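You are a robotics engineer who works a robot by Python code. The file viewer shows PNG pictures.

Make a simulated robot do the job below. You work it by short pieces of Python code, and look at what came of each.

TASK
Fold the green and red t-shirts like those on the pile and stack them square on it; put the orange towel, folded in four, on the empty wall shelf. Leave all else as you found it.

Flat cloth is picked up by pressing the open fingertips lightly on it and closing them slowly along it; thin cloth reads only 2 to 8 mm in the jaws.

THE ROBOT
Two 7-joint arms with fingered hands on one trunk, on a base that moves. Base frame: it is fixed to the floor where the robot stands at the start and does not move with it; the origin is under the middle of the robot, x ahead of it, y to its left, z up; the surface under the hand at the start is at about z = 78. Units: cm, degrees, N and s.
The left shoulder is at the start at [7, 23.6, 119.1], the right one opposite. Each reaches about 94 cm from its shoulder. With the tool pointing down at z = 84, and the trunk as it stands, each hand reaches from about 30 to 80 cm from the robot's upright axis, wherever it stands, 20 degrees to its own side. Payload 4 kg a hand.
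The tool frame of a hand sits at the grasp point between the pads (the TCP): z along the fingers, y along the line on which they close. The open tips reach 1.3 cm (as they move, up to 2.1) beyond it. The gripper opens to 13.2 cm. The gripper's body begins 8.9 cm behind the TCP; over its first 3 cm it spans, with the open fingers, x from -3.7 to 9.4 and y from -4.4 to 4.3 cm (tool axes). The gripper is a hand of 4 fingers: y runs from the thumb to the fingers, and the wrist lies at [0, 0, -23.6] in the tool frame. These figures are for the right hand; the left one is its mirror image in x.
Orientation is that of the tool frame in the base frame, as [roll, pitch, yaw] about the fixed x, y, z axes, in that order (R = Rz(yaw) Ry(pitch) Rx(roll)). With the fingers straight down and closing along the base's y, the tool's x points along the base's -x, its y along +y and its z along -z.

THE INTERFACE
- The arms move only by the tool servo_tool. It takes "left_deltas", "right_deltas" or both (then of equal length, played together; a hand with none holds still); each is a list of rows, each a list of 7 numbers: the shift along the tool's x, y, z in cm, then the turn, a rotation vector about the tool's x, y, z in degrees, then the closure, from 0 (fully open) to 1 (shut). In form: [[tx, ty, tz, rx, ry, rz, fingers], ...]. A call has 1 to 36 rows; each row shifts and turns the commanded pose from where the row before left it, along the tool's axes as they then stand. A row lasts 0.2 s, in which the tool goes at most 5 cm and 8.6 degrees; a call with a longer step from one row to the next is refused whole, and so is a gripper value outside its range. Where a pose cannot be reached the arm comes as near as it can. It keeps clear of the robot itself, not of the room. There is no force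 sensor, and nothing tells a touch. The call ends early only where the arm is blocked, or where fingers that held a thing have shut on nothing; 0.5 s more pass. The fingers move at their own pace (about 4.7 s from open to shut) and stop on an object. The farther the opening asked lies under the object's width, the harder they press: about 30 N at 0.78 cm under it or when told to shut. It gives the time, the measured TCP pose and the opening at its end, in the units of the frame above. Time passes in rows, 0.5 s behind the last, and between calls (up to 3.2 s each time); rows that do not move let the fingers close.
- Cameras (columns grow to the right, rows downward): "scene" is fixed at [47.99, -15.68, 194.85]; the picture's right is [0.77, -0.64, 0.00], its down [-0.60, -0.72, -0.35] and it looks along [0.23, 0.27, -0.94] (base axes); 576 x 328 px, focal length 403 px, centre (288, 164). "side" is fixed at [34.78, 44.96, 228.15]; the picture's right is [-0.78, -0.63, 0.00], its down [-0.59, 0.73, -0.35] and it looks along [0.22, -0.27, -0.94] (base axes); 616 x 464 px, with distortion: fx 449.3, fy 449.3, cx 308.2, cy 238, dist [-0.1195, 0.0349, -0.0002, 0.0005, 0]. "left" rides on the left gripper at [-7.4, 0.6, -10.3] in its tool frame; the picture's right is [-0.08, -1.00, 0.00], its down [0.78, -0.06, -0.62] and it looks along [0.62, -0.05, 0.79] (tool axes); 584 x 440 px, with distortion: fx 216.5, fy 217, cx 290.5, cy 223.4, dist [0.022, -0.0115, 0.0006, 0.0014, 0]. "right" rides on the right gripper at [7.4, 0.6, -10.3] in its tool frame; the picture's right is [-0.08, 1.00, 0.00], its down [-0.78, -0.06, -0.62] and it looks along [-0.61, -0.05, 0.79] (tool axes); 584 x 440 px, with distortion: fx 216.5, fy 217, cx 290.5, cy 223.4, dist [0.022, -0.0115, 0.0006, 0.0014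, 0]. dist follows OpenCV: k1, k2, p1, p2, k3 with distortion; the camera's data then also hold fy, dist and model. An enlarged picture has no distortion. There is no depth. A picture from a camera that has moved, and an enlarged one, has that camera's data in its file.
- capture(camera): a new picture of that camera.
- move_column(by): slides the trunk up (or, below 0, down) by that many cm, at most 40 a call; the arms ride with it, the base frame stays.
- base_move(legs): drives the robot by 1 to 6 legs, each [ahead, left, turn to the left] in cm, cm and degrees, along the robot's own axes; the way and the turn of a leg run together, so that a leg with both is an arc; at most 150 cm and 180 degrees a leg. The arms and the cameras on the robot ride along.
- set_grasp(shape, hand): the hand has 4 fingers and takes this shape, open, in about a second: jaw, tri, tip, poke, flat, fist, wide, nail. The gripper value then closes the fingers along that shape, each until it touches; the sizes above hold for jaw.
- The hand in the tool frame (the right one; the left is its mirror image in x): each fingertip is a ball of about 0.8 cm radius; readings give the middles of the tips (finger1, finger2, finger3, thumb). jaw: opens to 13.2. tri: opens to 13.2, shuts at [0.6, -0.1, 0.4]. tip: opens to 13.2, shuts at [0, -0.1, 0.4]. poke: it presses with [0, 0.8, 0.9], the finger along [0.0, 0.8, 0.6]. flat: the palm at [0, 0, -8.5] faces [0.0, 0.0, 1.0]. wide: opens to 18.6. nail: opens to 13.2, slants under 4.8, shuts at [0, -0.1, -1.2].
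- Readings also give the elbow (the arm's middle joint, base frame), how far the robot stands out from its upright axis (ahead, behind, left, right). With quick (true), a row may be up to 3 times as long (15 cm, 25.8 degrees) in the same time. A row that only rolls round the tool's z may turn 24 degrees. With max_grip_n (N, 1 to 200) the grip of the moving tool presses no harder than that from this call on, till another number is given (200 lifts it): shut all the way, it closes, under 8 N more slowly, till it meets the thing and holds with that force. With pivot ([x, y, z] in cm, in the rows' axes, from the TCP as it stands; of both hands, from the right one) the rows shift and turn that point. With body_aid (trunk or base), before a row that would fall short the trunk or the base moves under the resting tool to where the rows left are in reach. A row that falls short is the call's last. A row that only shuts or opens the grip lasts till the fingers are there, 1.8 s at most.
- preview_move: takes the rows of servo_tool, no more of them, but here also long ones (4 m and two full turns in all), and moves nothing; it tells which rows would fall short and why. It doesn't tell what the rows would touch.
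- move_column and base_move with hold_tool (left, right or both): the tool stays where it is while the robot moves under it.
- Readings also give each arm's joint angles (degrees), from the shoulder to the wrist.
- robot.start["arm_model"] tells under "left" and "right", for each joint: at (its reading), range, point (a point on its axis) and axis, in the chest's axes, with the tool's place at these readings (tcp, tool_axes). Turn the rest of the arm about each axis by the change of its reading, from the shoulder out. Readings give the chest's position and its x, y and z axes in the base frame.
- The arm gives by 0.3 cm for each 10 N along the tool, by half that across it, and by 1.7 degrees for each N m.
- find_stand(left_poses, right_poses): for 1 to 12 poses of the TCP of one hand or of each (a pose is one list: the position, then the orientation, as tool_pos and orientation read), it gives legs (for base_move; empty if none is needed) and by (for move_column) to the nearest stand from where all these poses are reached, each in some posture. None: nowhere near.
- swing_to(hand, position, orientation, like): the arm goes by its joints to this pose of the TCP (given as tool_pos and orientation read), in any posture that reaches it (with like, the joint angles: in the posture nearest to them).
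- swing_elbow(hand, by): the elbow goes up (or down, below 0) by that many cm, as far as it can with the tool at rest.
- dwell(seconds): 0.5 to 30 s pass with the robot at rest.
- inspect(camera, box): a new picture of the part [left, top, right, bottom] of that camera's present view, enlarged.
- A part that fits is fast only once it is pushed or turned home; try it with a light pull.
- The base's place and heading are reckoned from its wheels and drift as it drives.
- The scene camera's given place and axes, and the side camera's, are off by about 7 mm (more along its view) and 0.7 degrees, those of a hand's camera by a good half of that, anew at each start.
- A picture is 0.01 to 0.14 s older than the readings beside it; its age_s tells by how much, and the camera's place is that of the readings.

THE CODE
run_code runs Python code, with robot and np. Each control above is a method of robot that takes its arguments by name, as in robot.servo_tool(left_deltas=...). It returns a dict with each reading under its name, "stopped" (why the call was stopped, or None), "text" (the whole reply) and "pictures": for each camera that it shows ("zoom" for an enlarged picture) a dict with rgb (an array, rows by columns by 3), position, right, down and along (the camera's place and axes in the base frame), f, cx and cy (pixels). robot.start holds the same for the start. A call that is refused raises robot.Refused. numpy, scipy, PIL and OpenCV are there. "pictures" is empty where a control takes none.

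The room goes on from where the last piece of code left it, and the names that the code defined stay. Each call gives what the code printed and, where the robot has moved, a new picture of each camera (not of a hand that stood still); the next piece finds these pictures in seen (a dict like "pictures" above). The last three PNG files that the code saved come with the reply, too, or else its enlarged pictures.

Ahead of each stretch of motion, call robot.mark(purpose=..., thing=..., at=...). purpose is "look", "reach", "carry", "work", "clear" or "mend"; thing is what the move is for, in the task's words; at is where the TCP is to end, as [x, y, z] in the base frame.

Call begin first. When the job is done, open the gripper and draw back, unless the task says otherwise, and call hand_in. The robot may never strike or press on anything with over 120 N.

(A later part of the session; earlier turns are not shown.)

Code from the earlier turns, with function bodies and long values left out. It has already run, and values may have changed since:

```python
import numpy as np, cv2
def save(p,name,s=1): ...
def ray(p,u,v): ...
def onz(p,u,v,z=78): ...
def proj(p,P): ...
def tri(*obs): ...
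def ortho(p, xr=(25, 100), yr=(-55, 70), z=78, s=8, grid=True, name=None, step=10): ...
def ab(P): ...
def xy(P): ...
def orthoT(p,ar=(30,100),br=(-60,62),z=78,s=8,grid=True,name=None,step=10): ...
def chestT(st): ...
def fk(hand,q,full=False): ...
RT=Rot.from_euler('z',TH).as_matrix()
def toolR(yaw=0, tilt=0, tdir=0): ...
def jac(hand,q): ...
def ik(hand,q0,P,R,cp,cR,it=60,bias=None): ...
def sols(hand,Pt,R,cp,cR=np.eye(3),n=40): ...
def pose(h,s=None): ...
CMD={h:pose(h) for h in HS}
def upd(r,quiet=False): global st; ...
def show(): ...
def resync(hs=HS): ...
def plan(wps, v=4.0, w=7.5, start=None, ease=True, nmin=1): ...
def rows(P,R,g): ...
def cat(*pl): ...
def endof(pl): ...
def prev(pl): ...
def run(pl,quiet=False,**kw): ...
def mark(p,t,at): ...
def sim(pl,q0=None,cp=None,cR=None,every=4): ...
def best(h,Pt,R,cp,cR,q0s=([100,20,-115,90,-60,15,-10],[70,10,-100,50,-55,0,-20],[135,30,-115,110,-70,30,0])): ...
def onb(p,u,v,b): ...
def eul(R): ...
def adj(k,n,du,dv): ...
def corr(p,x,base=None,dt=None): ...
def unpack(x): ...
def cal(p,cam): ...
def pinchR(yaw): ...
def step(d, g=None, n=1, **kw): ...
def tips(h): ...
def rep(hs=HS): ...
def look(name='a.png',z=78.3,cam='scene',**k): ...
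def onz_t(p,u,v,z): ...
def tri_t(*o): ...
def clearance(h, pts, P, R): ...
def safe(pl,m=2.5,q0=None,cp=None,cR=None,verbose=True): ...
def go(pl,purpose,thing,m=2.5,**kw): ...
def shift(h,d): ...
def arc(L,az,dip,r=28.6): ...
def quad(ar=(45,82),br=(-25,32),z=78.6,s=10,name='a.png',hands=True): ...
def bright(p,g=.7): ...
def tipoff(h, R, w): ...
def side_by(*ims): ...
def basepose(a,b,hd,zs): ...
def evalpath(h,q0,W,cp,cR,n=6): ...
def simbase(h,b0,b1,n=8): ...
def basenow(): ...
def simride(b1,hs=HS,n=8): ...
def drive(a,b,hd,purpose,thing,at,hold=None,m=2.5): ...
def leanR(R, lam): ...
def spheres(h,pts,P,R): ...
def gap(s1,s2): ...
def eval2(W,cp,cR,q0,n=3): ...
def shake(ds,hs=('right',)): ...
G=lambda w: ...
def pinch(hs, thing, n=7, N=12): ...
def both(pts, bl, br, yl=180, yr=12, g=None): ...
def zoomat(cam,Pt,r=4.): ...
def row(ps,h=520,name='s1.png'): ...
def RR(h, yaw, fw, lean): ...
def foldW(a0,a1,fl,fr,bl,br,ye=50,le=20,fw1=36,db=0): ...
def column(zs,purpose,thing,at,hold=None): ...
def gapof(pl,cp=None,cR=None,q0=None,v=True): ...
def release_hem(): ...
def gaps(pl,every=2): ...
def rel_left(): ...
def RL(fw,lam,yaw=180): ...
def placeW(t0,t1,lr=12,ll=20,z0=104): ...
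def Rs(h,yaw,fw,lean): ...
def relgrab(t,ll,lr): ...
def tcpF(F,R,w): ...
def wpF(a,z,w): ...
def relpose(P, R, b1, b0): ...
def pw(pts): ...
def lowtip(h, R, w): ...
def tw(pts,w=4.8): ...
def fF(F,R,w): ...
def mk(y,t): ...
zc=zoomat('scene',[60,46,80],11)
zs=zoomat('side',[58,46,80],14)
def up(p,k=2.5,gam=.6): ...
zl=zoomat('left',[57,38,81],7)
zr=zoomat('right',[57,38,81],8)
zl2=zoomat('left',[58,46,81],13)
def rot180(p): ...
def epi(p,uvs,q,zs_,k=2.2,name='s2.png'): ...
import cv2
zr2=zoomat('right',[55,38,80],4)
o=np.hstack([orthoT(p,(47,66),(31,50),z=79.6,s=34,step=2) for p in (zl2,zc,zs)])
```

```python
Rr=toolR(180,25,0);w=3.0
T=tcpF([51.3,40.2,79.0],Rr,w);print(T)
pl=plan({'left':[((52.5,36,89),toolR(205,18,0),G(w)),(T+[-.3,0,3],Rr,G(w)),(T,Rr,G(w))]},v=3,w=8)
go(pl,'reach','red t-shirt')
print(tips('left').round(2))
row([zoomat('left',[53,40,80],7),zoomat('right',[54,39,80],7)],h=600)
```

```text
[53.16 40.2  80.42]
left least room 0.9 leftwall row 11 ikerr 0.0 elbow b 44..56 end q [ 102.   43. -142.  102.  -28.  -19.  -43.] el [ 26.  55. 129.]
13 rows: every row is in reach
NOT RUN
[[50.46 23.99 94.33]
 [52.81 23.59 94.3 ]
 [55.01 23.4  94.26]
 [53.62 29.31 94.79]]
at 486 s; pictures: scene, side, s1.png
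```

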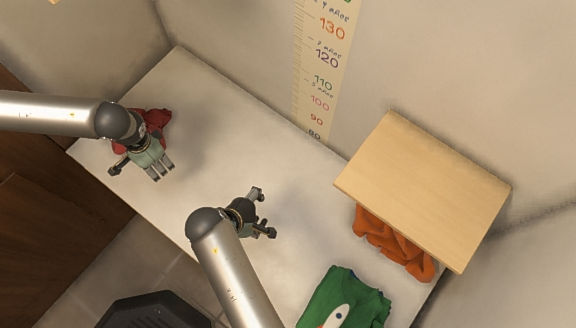

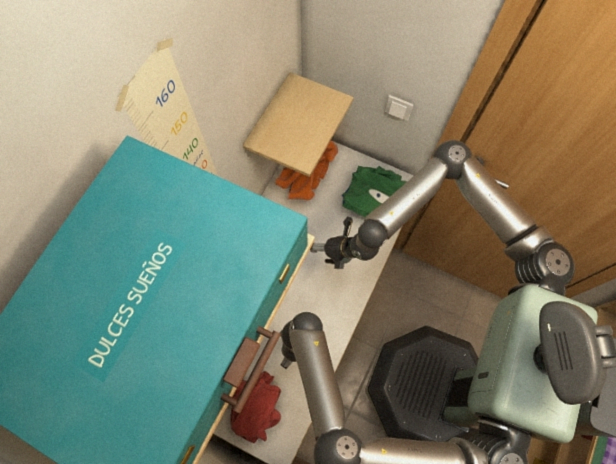

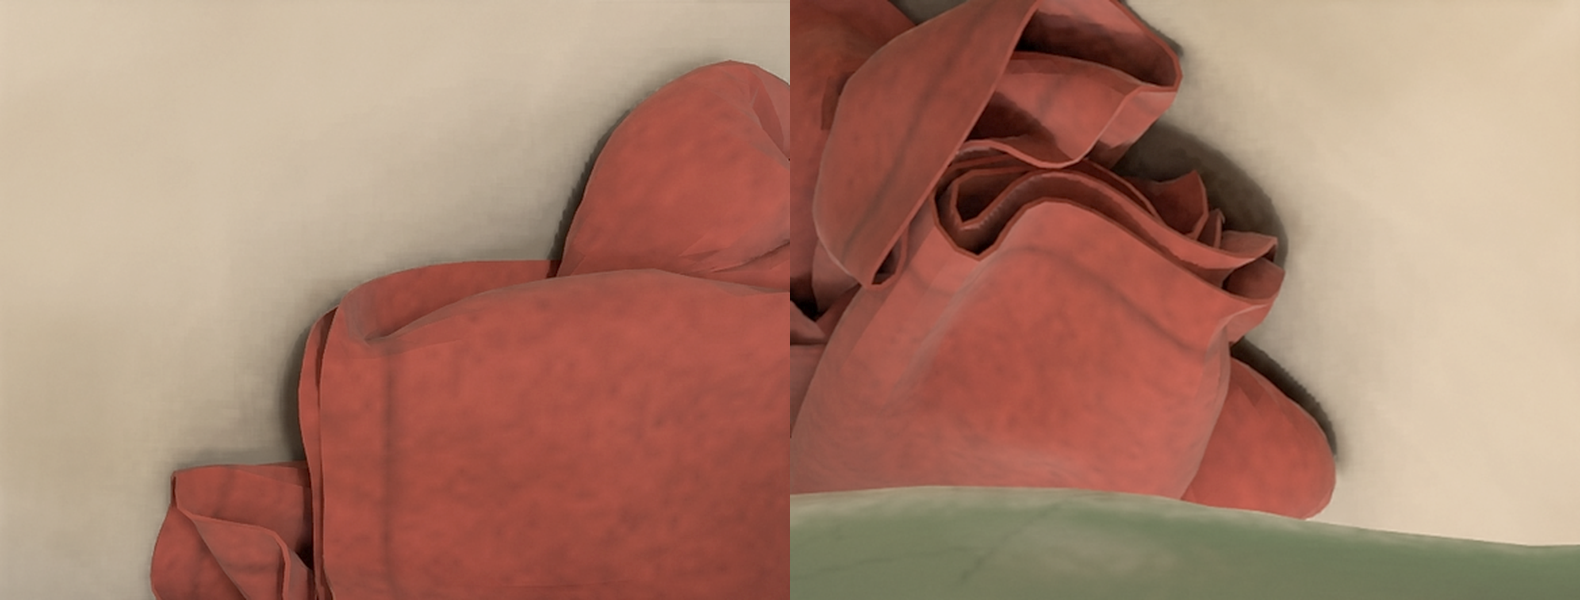

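```python
for fw,lam in ((20,-8),(18,-12),(15,-10),(20,-14)):
    Rr=RL(fw,lam);w=3.0
    T=np.array([51.3,40.2,78.2])-lowtip('left',Rr,w)
    pl=plan({'left':[((52.5,35.5,89),RL(fw*.7,lam,205),G(w)),(T+[-.3,0,3],Rr,G(w)),(T,Rr,G(w))]},v=3,w=8)
    print(fw,lam,T.round(2));safe(pl)
```

```text
20 -8 [53.27 40.08 80.56]
left least room 5.5 leftwall row 11 ikerr 0.0 elbow b 43..51 end q [ 103.   33. -143.   99.  -39.  -16.  -33.] el [ 30.  50. 131.]
18 -12 [53.32 40.02 80.63]
left least room 5.6 table row 13 ikerr 0.0 elbow b 43..49 end q [ 103.   29. -144.   97.  -43.  -15.  -29.] el [ 32.  48. 131.]
15 -10 [53.37 40.06 80.46]
left least room 5.6 table row 13 ikerr 0.0 elbow b 43..49 end q [ 103.   29. -143.   94.  -43.  -10.  -32.] el [ 31.  48. 131.]
20 -14 [53.27 39.99 80.77]
left least room 5.6 table row 13 ikerr 0.0 elbow b 43..48 end q [ 103.   27. -145.   98.  -44.  -19.  -27.] el [ 32.  47. 131.]
at 486 s; pictures: none, as the robot has not moved
```

```python
fw,lam=20,-9
Rr=RL(fw,lam);w=3.0
T=np.array([51.3,40.2,78.2])-lowtip('left',Rr,w)
pl=plan({'left':[((52.5,35.5,89),RL(fw*.7,lam,205),G(w)),(T+[-.3,0,3],Rr,G(w)),(T,Rr,G(w))]},v=3,w=8)
go(pl,'reach','red t-shirt')
print(tips('left').round(2))
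row([zoomat('left',[53,40,80],7),zoomat('right',[54,39,80],7)],h=600)
```

```text
left least room 5.5 table row 13 ikerr 0.0 elbow b 43..51 end q [ 103.   32. -144.   99.  -40.  -17.  -32.] el [ 30.  50. 131.]
13 rows: every row is in reach
left P [53.35 40.13 80.57] cmd [53.27 40.06 80.59] z [ 0.34  0.15 -0.93] y [-0.94  0.02 -0.34] w 3.2 q [  92.   41. -124.   98.  -51.  -24.  -41.] el [ 28.  54. 126.]
right P [60.05 -4.5  97.07] cmd [59.96 -4.58 97.11] z [ 0.5  -0.   -0.87] y [-0.81 -0.34 -0.47] w 3.59 q [  98.   36. -102.  107.  -73.  -25.  -36.] el [ 37. -31. 130.]
t 488.7 chest [-4.3, 6.08, 126.23] base [-4.66, 5.79, 16.5] out [66.0, 29.0, 53.0, 48.0]
[[51.27 42.55 79.59]
 [51.29 40.24 79.24]
 [51.44 38.03 78.92]
 [55.78 40.05 81.16]]
at 489 s; pictures: scene, left, side, s1.png
```

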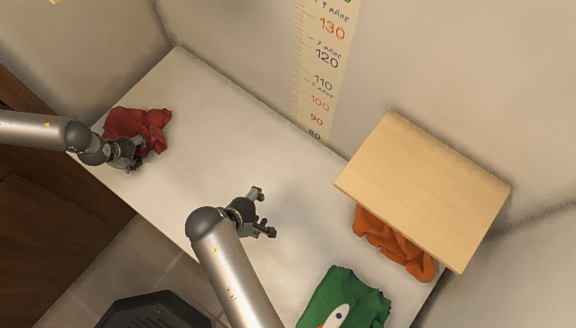

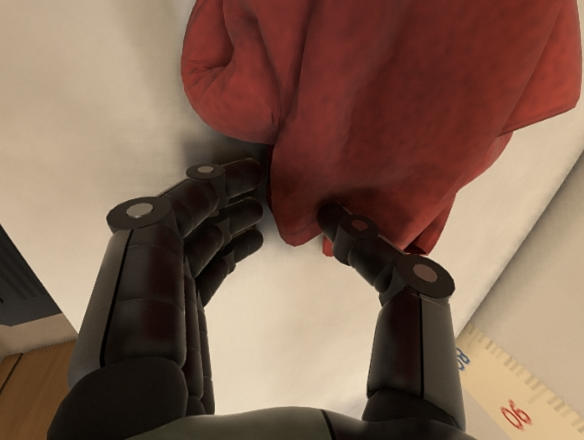

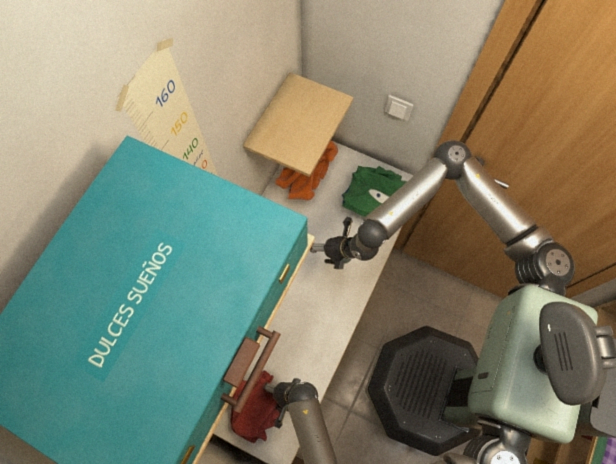

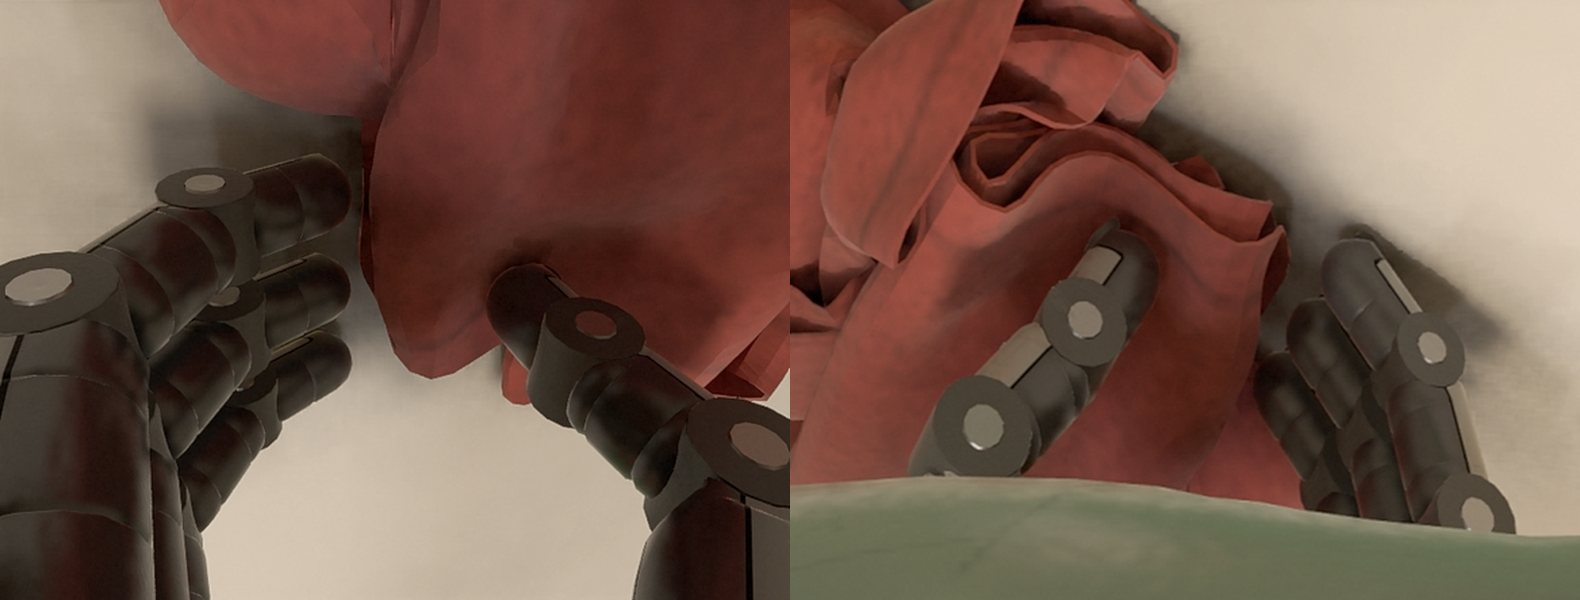

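```python
pinch({'left':[-0.1,0,-0.3]},'red t-shirt',n=7,N=14)
P0=CMD['left'][0].copy()
pl=plan({'left':[(P0+[0,-1,3],Rr,1.),(P0+[0,-6,10],Rr,1.)]},v=2.5)
go(pl,'work','red t-shirt')
row([robot.capture(camera='left')['pictures']['left'],zoomat('right',[54,36,85],10)],h=600)
```

```text
left [53.24 40.09 80.34] cmd [53.17 40.06 80.29] ori [-159.9, 8.8, -76.3] w 0.28 tipz [0.35 0.62 0.28 0.11] chest 126.22
left least room 2.8 leftwall row 1 ikerr 0.0 elbow b 52..54 end q [ 102.   37. -118.  105.  -66.  -18.  -28.] el [ 29.  52. 131.]
6 rows: every row is in reach
left P [53.23 34.04 90.4 ] cmd [53.17 34.06 90.29] z [ 0.34  0.15 -0.93] y [-0.94  0.02 -0.34] w 0.16 q [ 101.   37. -117.  106.  -67.  -19.  -27.] el [ 29.  52. 130.]
right P [60.05 -4.55 97.04] cmd [59.96 -4.58 97.11] z [ 0.5  -0.   -0.87] y [-0.81 -0.34 -0.47] w 3.59 q [  98.   36. -102.  107.  -73.  -25.  -36.] el [ 37. -31. 130.]
t 494.8 chest [-4.28, 6.03, 126.22] base [-4.65, 5.78, 16.4] out [66.0, 29.0, 50.0, 48.0]
at 495 s; pictures: scene, left, side, s1.png
```

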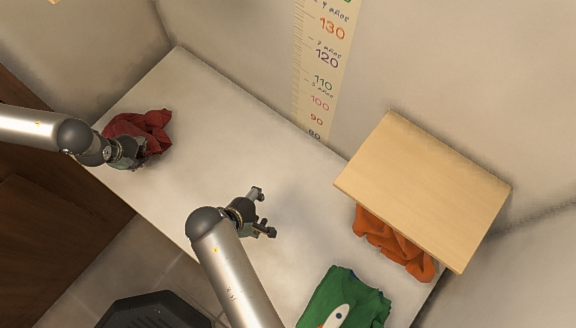

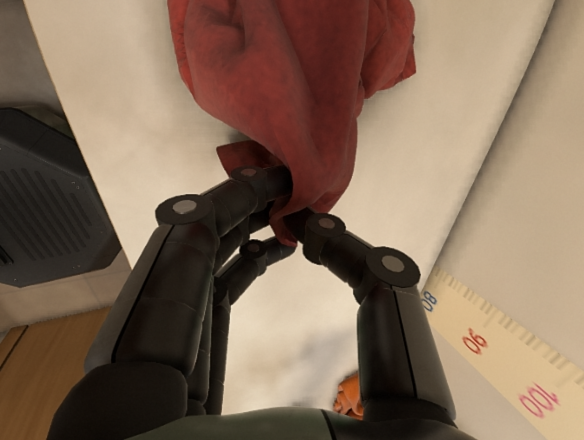

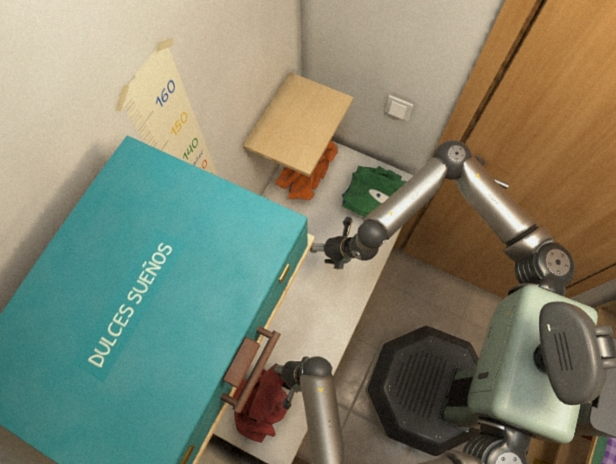

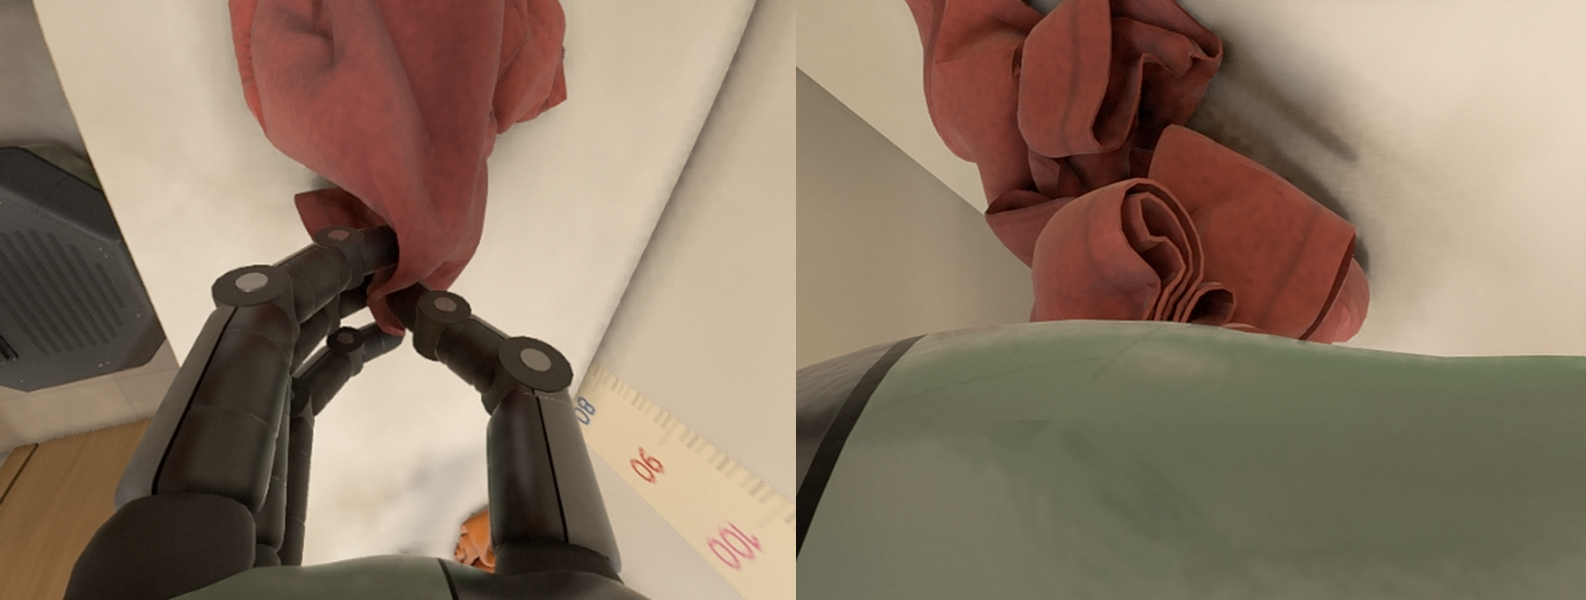

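```python
pl=plan({'left':[((52,28,106),RL(28,-5),1.),((49,22,131),RL(52,0),1.)],'right':[((54,-8,102),RL(30,-22,190),G(5)),((47,-8,112),RL(35,-52,180),G(6))]},v=3.2,w=7.5)
gapof(pl)
go(pl,'work','red t-shirt')
row([robot.capture(camera='left')['pictures']['left'],robot.capture(camera='right')['pictures']['right']],h=600)
```

```text
gap between arms 26.3 row 1
left least room 4.9 leftwall row 1 ikerr 0.0 elbow b 50..52 end q [141.  36. -93. 126. -84.  -3.  -2.] el [ 20.  50. 149.]
right least room -1.5 rightwall row 15 ikerr 0.0 elbow b -51..-33 end q [ 92.  91. -91. 138. -28.   4. -36.] el [ 11. -51. 126.]
15 rows: every row is in reach
NOT RUN
at 495 s; pictures: scene, side, s1.png
```

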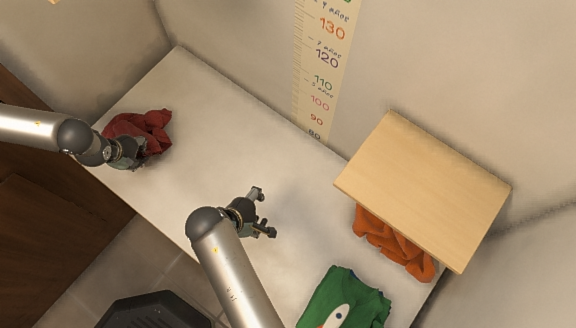

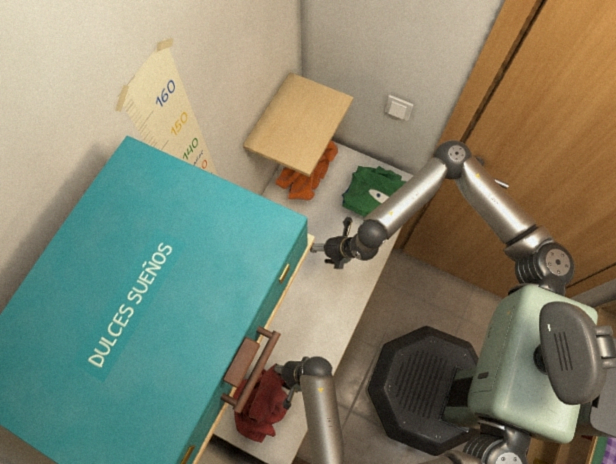

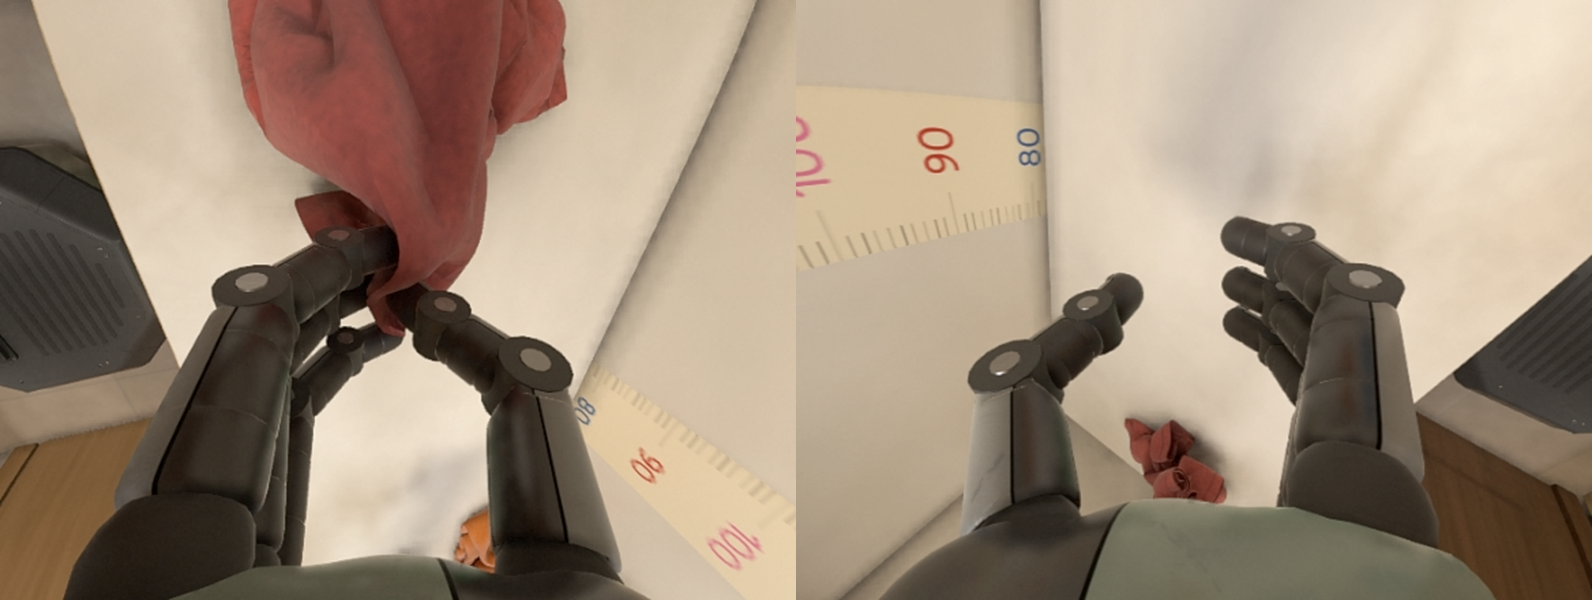

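```python
pl=plan({'left':[((52,29,106),RL(28,-5),1.),((52,24,131),RL(52,0),1.)],'right':[((57,-2,102),RL(28,-20,190),G(5)),((54,1,109),RL(25,-45,180),G(6))]},v=3.2,w=7.5)
gapof(pl)
go(pl,'work','red t-shirt',m=4)
row([robot.capture(camera='left')['pictures']['left'],robot.capture(camera='right')['pictures']['right']],h=600)
```

```text
gap between arms 24.0 row 10
left least room 4.5 leftwall row 4 ikerr 0.0 elbow b 51..52 end q [137.  38. -93. 122. -83.  -6. -10.] el [ 20.  51. 148.]
right least room 5.2 rightwall row 15 ikerr 0.0 elbow b -44..-32 end q [ 90.  63. -86. 121. -43.  -0. -26.] el [ 27. -44. 127.]
15 rows: every row is in reach
left P [ 52.02  24.04 131.02] cmd [ 52.  24. 131.] z [ 0.78  0.   -0.62] y [-0.62 -0.   -0.78] w 0.0 q [ 148.   36. -106.  123.  -73.   -2.   -7.] el [ 16.  50. 151.]
right P [ 54.07   0.97 108.99] cmd [ 54.   1. 109.] z [ 0.38  0.68 -0.62] y [-0.91  0.16 -0.38] w 5.91 q [ 90.  63. -85. 122. -43.  -0. -26.] el [ 26. -44. 127.]
t 499.6 chest [-4.4, 5.96, 126.25] base [-4.65, 5.78, 16.4] out [62.0, 29.0, 49.0, 60.0]
at 500 s; pictures: scene, right, left, side, s1.png
```

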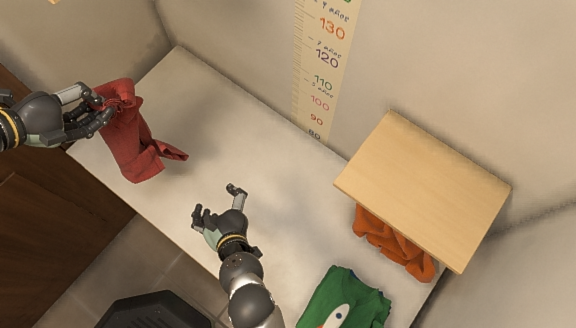

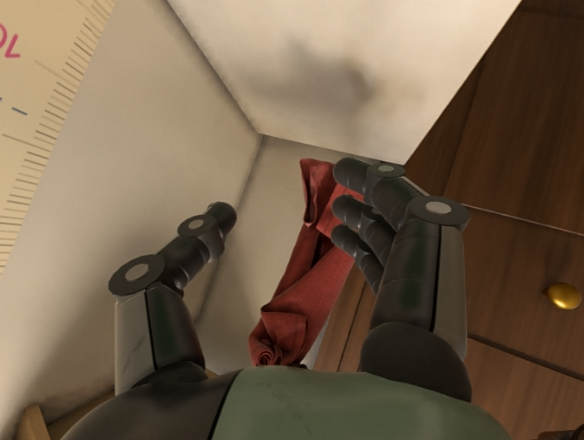

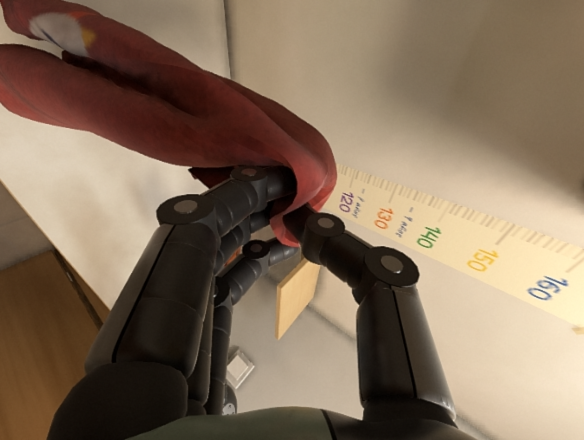

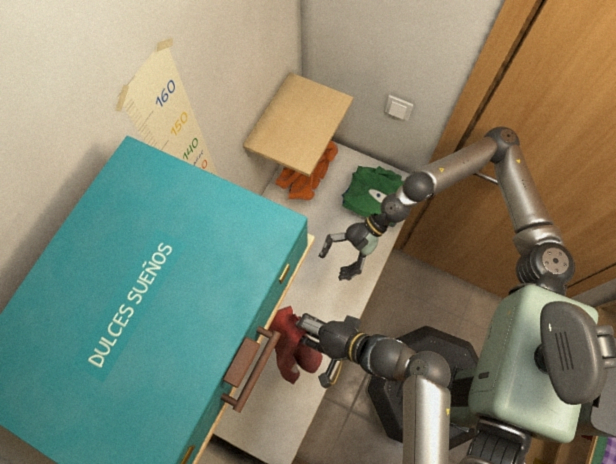

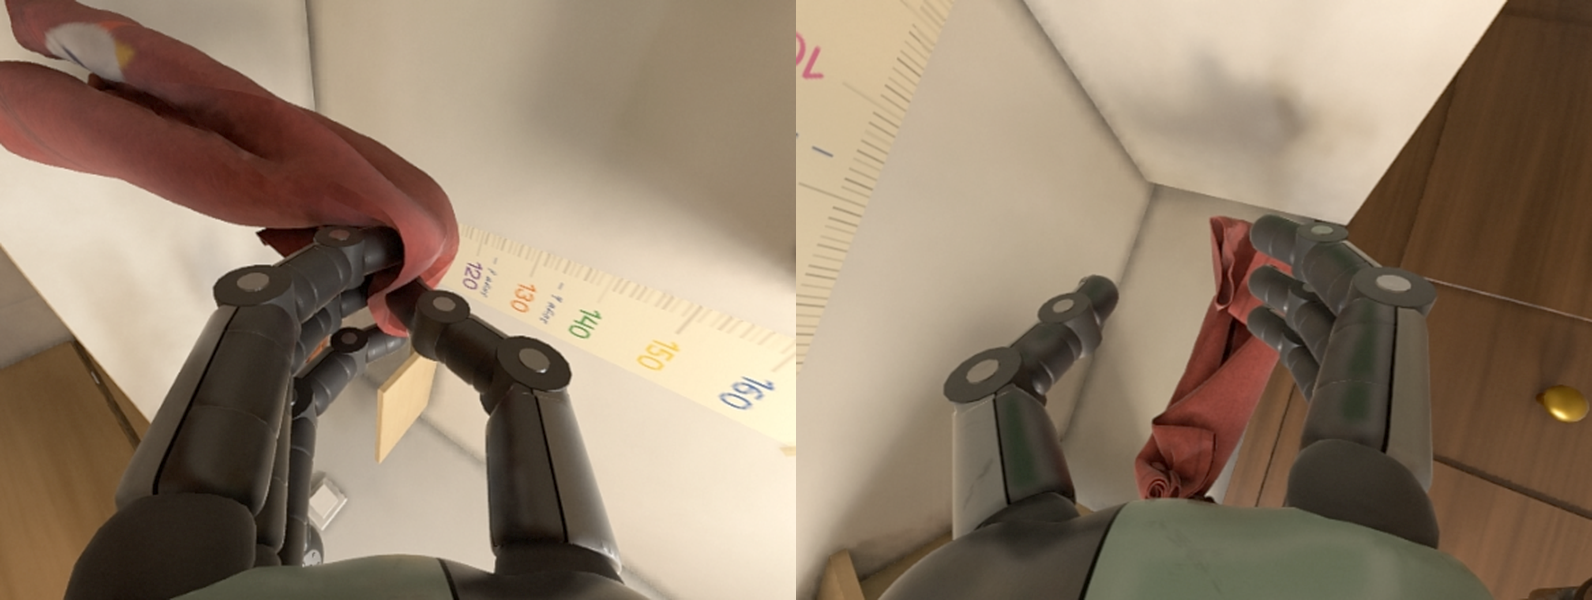

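```python
zr=zoomat('right',[54,24,122],9);zc=zoomat('scene',[54,24,126],7);zs=zoomat('side',[54,24,124],10);zc2=zoomat('scene',[54,24,108],20)
save(up(zr,2)[::-1,::-1],'s1.png');row([zc,zc2],h=500,name='s2.png');save(up(zs,2),'s3.png')
```

```text
at 503 s; pictures: s1.png, s2.png, s3.png
```

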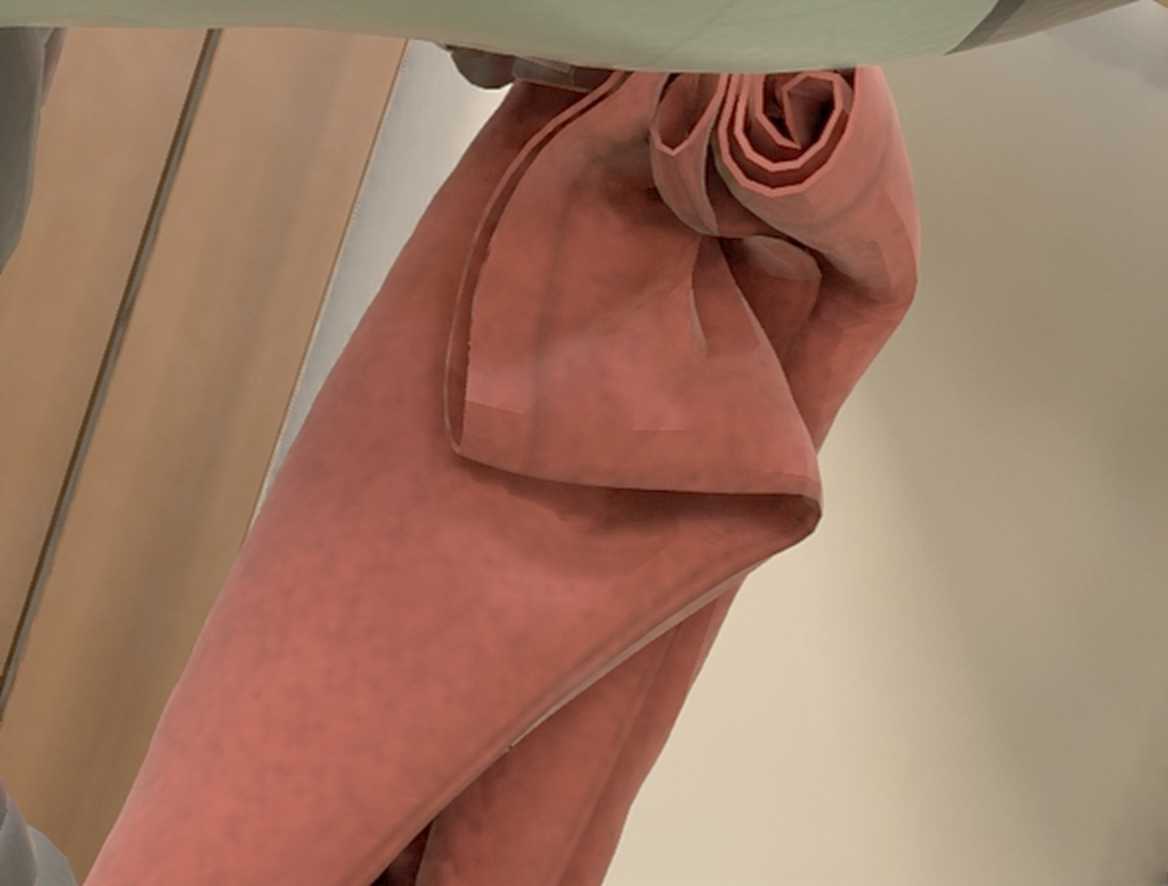

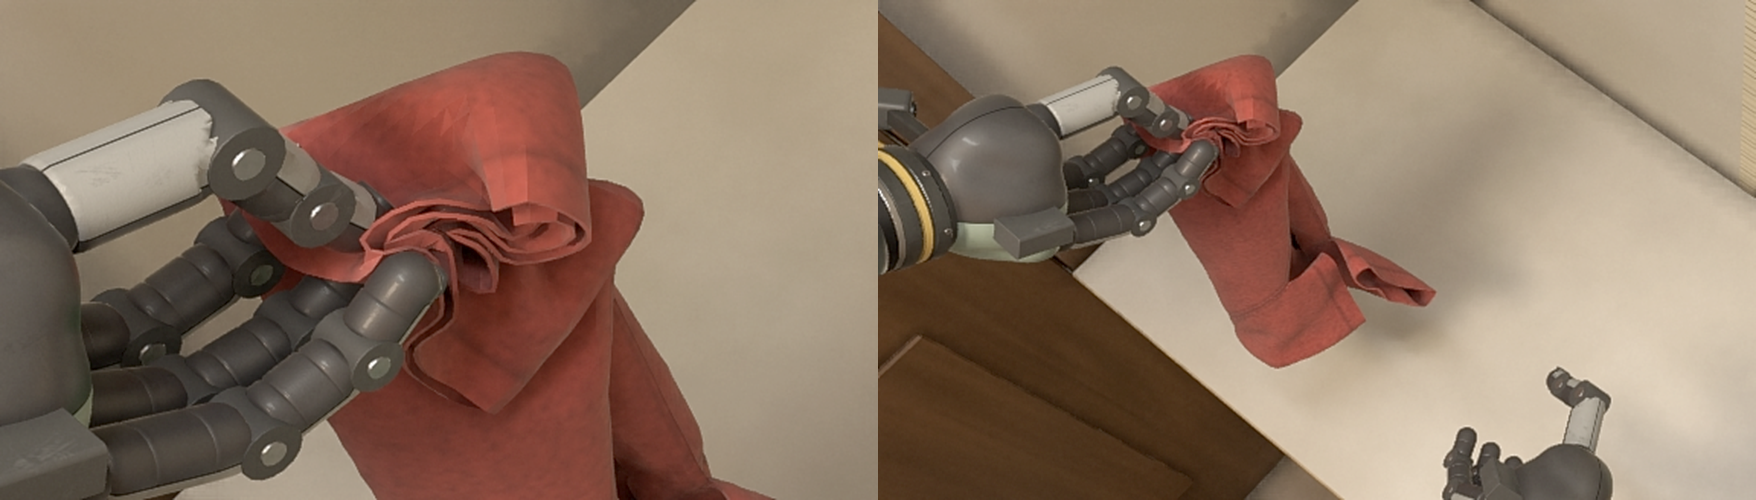

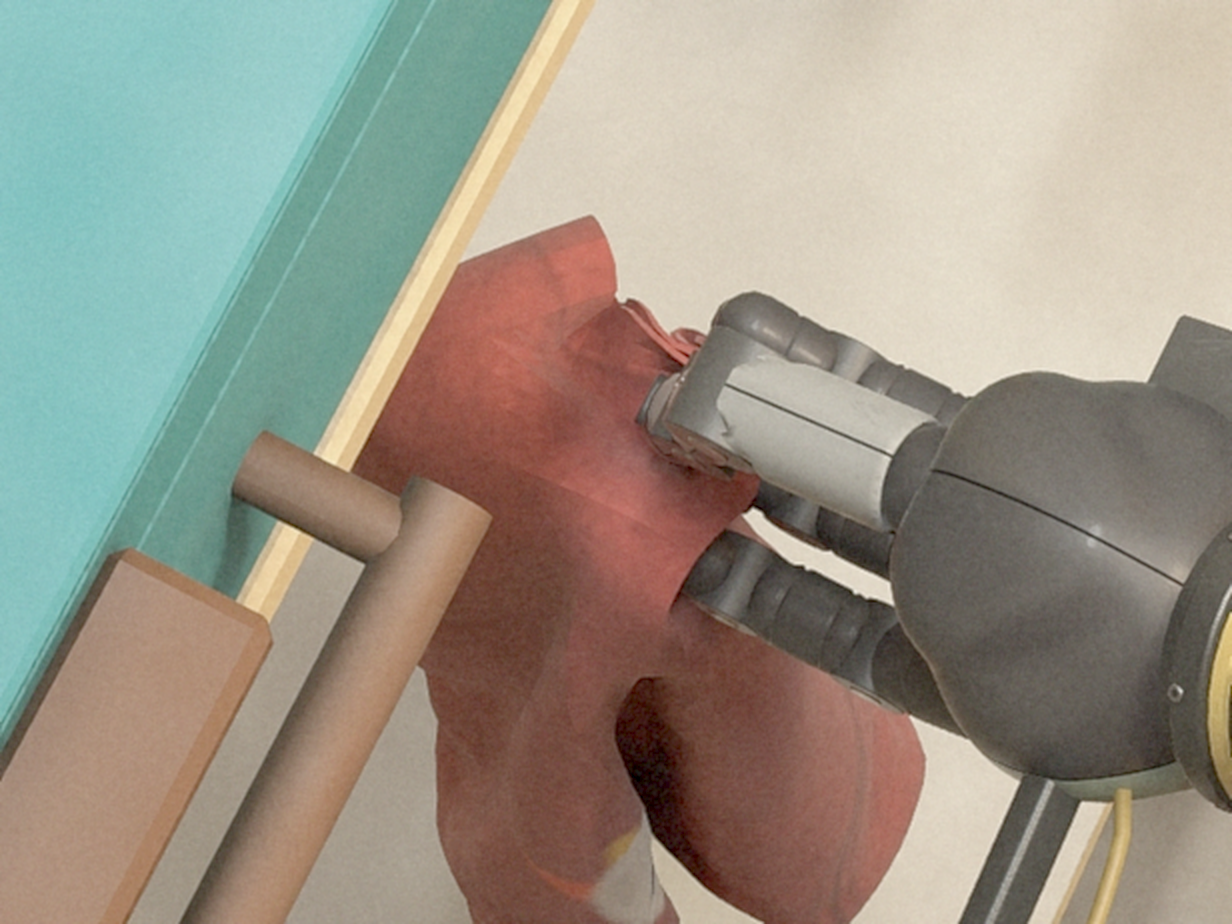

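```python
Hh,Ww=zr['rgb'].shape[:2]
r_=lambda u,v:(zr,Ww-1-u/2,Hh-1-v/2)
kc=500/zc['rgb'].shape[0]
c_=lambda u,v:(zc,u/kc,v/kc)
print(zc['rgb'].shape,zr['rgb'].shape)
print('N',tri_t(r_(460,450),c_(492,412)))
print('flap end',tri_t(r_(818,497),c_(642,205)))
print('hem mid',tri_t(r_(520,160),c_(405,345)))
print('F loop',tri_t(r_(670,152),c_(487,290)))
print('roll bottom',tri_t(r_(780,193),c_(560,262)))
print(tips('left').round(1))
zl=zoomat('left',[50,21,123],5);save(up(zl,2),'s1.png')
```

```text
(328, 576, 3) (443, 584, 3)
N (array([ 51.93,  22.92, 120.52]), [0.05, 0.05])
flap end (array([ 59.1 ,  23.13, 122.56]), [0.18, 0.18])
hem mid (array([ 51.3 ,  22.86, 125.87]), [0.05, 0.05])
F loop (array([ 53.8 ,  21.78, 126.68]), [0.04, 0.04])
roll bottom (array([ 55.78,  20.97, 126.47]), [0.04, 0.04])
[[ 52.1  26.4 130.5]
 [ 51.8  24.1 129.6]
 [ 52.2  21.7 130.9]
 [ 52.4  24.  131.3]]
at 503 s; pictures: s1.png
```

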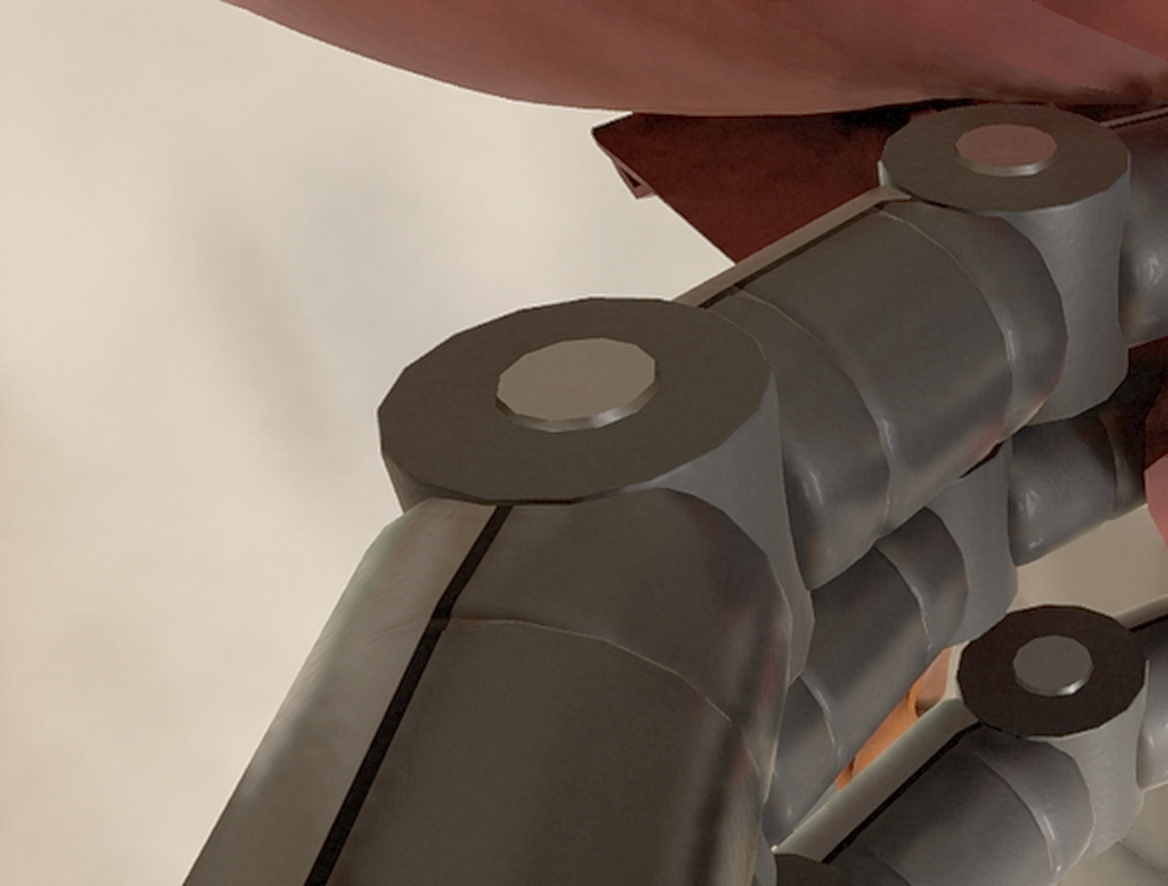

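```python
s_=lambda u,v:(zs,u/2,v/2)
print('roll far',tri_t(c_(588,232),s_(597,217),r_(857,110)))
print('roll shoulder',tri_t(c_(560,60),r_(915,285)))
Rq=toolR(232,68,52);print((RT.T@Rq).round(2))
zq=(RT.T@Rq)[:,2]
Tq=np.array([57.3,21.2,128.6])
pl=plan({'right':[((53,7,123),toolR(215,62,55),G(6)),(Tq-7*zq,Rq,G(6))],'left':[(None,None,None)]*2},v=3.2,w=7.5)
pl2=plan({'right':[(Tq,Rq,G(6))],'left':[(None,None,None)]},v=2,start=endof(pl))
gapof(pl);gapof(cat(pl,pl2));safe(cat(pl,pl2));prev(cat(pl,pl2))
```

```text
roll far (array([ 56.57,  20.07, 127.93]), [0.05, 0.02, 0.06])
roll shoulder (array([ 59.91,  24.69, 127.91]), [0.13, 0.13])
[[ 0.79 -0.23  0.57]
 [-0.62 -0.3   0.73]
 [ 0.   -0.93 -0.37]]
gap between arms 3.1 row 11
gap between arms 1.2 row 15
right least room 5.1 rightwall row 1 ikerr 0.0 elbow b -44..-30 end q [106.  32. -82. 110. -43. -19. -60.] el [ 37. -30. 135.]
left least room 6.5 leftwall row 1 ikerr 0.0 elbow b 50..50 end q [ 148.   37. -107.  123.  -72.   -3.   -8.] el [ 17.  50. 151.]
16 rows: every row is in reach
at 503 s; pictures: scene, side
```

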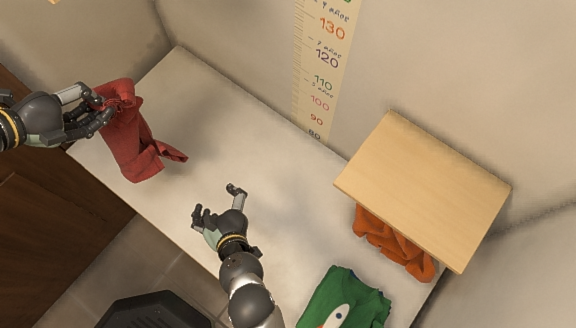

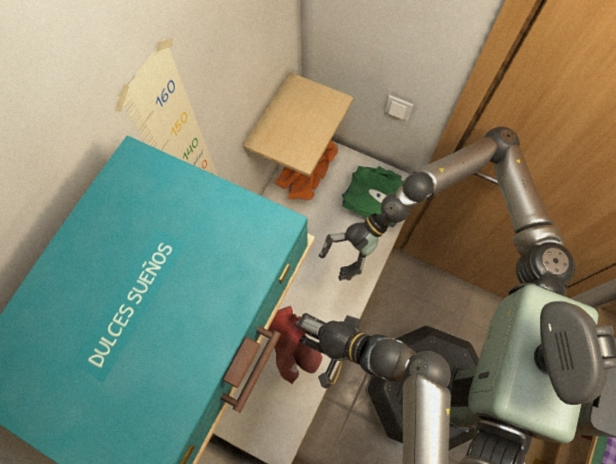

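```python
Rq=toolR(242,70,62);zq=(RT.T@Rq)[:,2];print(zq)
Tq=np.array([57.3,21.6,128.2])
pl=plan({'right':[((54.5,7,122),toolR(218,62,62),G(5.5)),(Tq-6*zq,Rq,G(5.5))]},v=3.2,w=7.5)
go(pl,'reach','red t-shirt',m=4)
zr=zoomat('right',[55,22,127],7);zc=zoomat('scene',[54,21,128],7)
row([{'rgb':zr['rgb']},zc],h=600)
```

```text
[ 0.44  0.83 -0.34]
right least room 5.2 rightwall row 1 ikerr 0.0 elbow b -44..-36 end q [105.  43. -80. 115. -37.  -5. -68.] el [ 34. -36. 134.]
11 rows: every row is in reach
left P [ 52.04  24.08 131.02] cmd [ 52.  24. 131.] z [ 0.78  0.   -0.62] y [-0.62 -0.   -0.78] w 0.0 q [ 148.   36. -106.  123.  -73.   -2.   -7.] el [ 17.  50. 151.]
right P [ 54.76  16.68 130.25] cmd [ 54.65  16.62 130.25] z [ 0.44  0.83 -0.35] y [-0.16 -0.31 -0.94] w 5.59 q [105.  44. -80. 115. -38.  -5. -68.] el [ 33. -36. 134.]
t 506.1 chest [-4.36, 6.03, 126.19] base [-4.65, 5.78, 16.4] out [61.0, 29.0, 49.0, 52.0]
at 507 s; pictures: scene, right, side, s1.png
```

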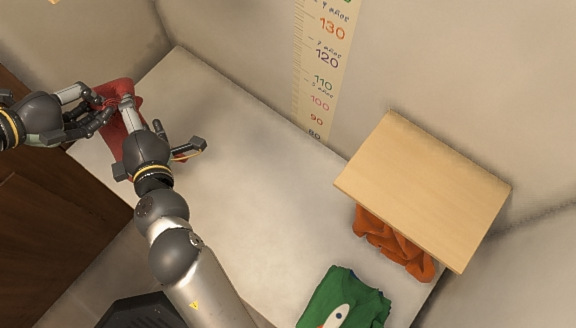

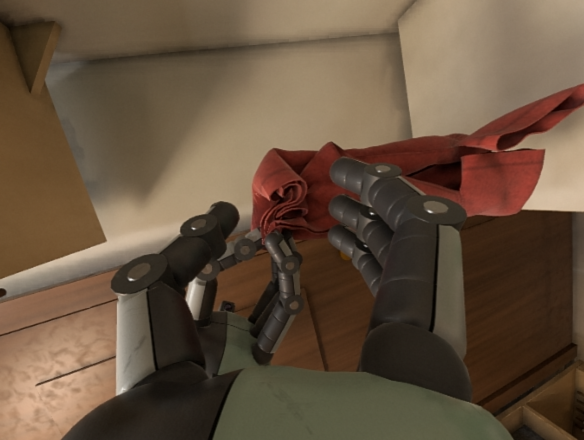

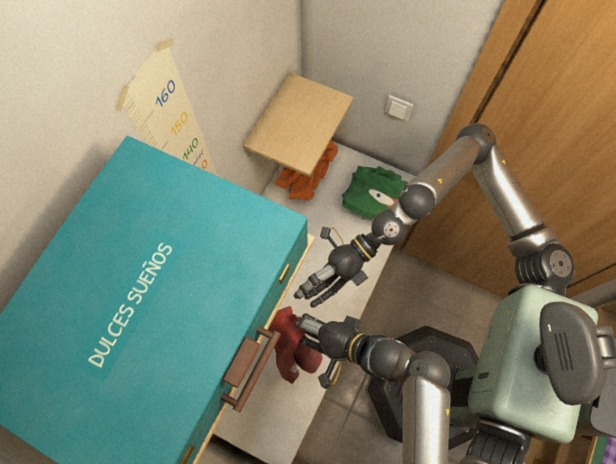

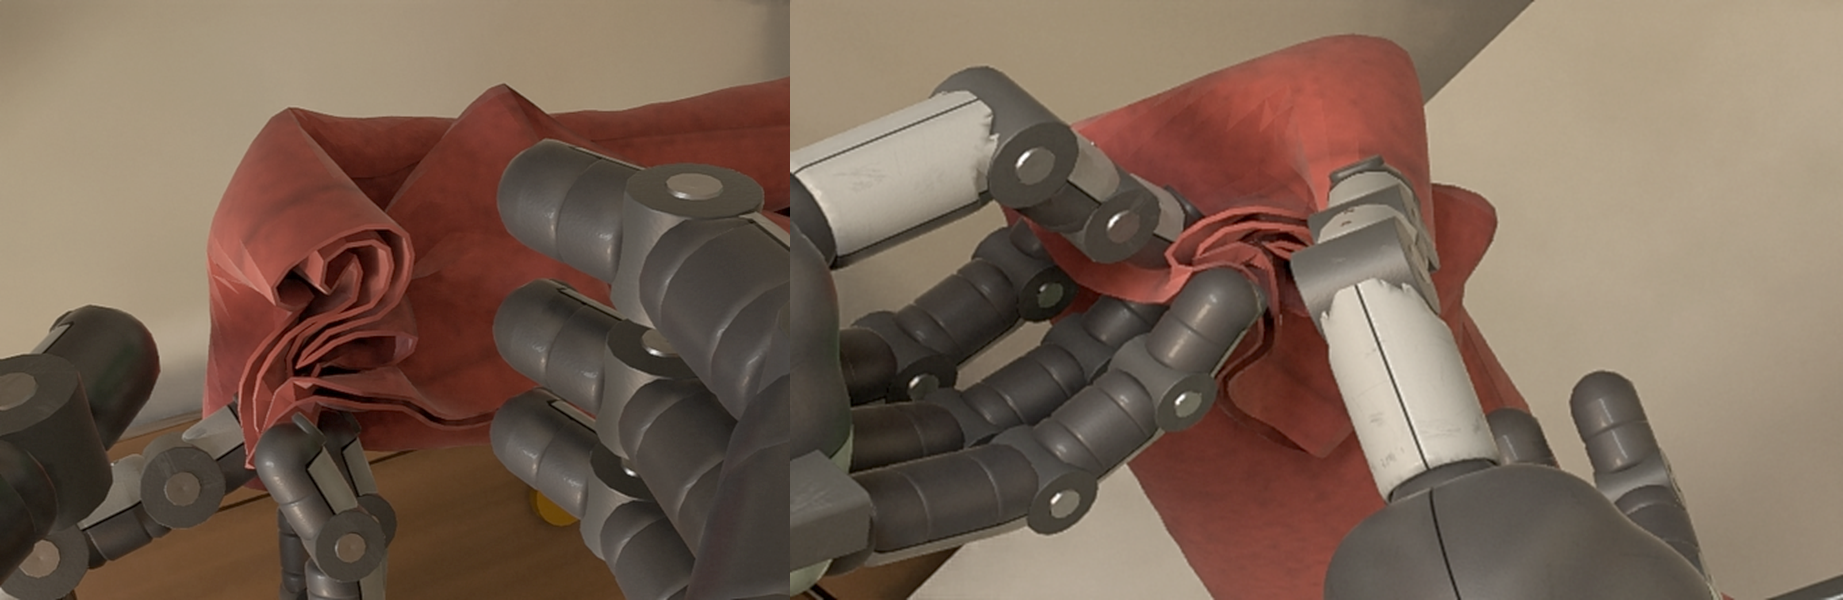

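```python
zr=zoomat('right',[55.3,21,128.8],2.6);save(up(zr,2.4,.55),'s1.png')
zc=zoomat('scene',[54,21,128],4);zs=zoomat('side',[55,22,128],4);row([zc,zs],h=560,name='s2.png')
```

```text
at 507 s; pictures: s1.png, s2.png
```

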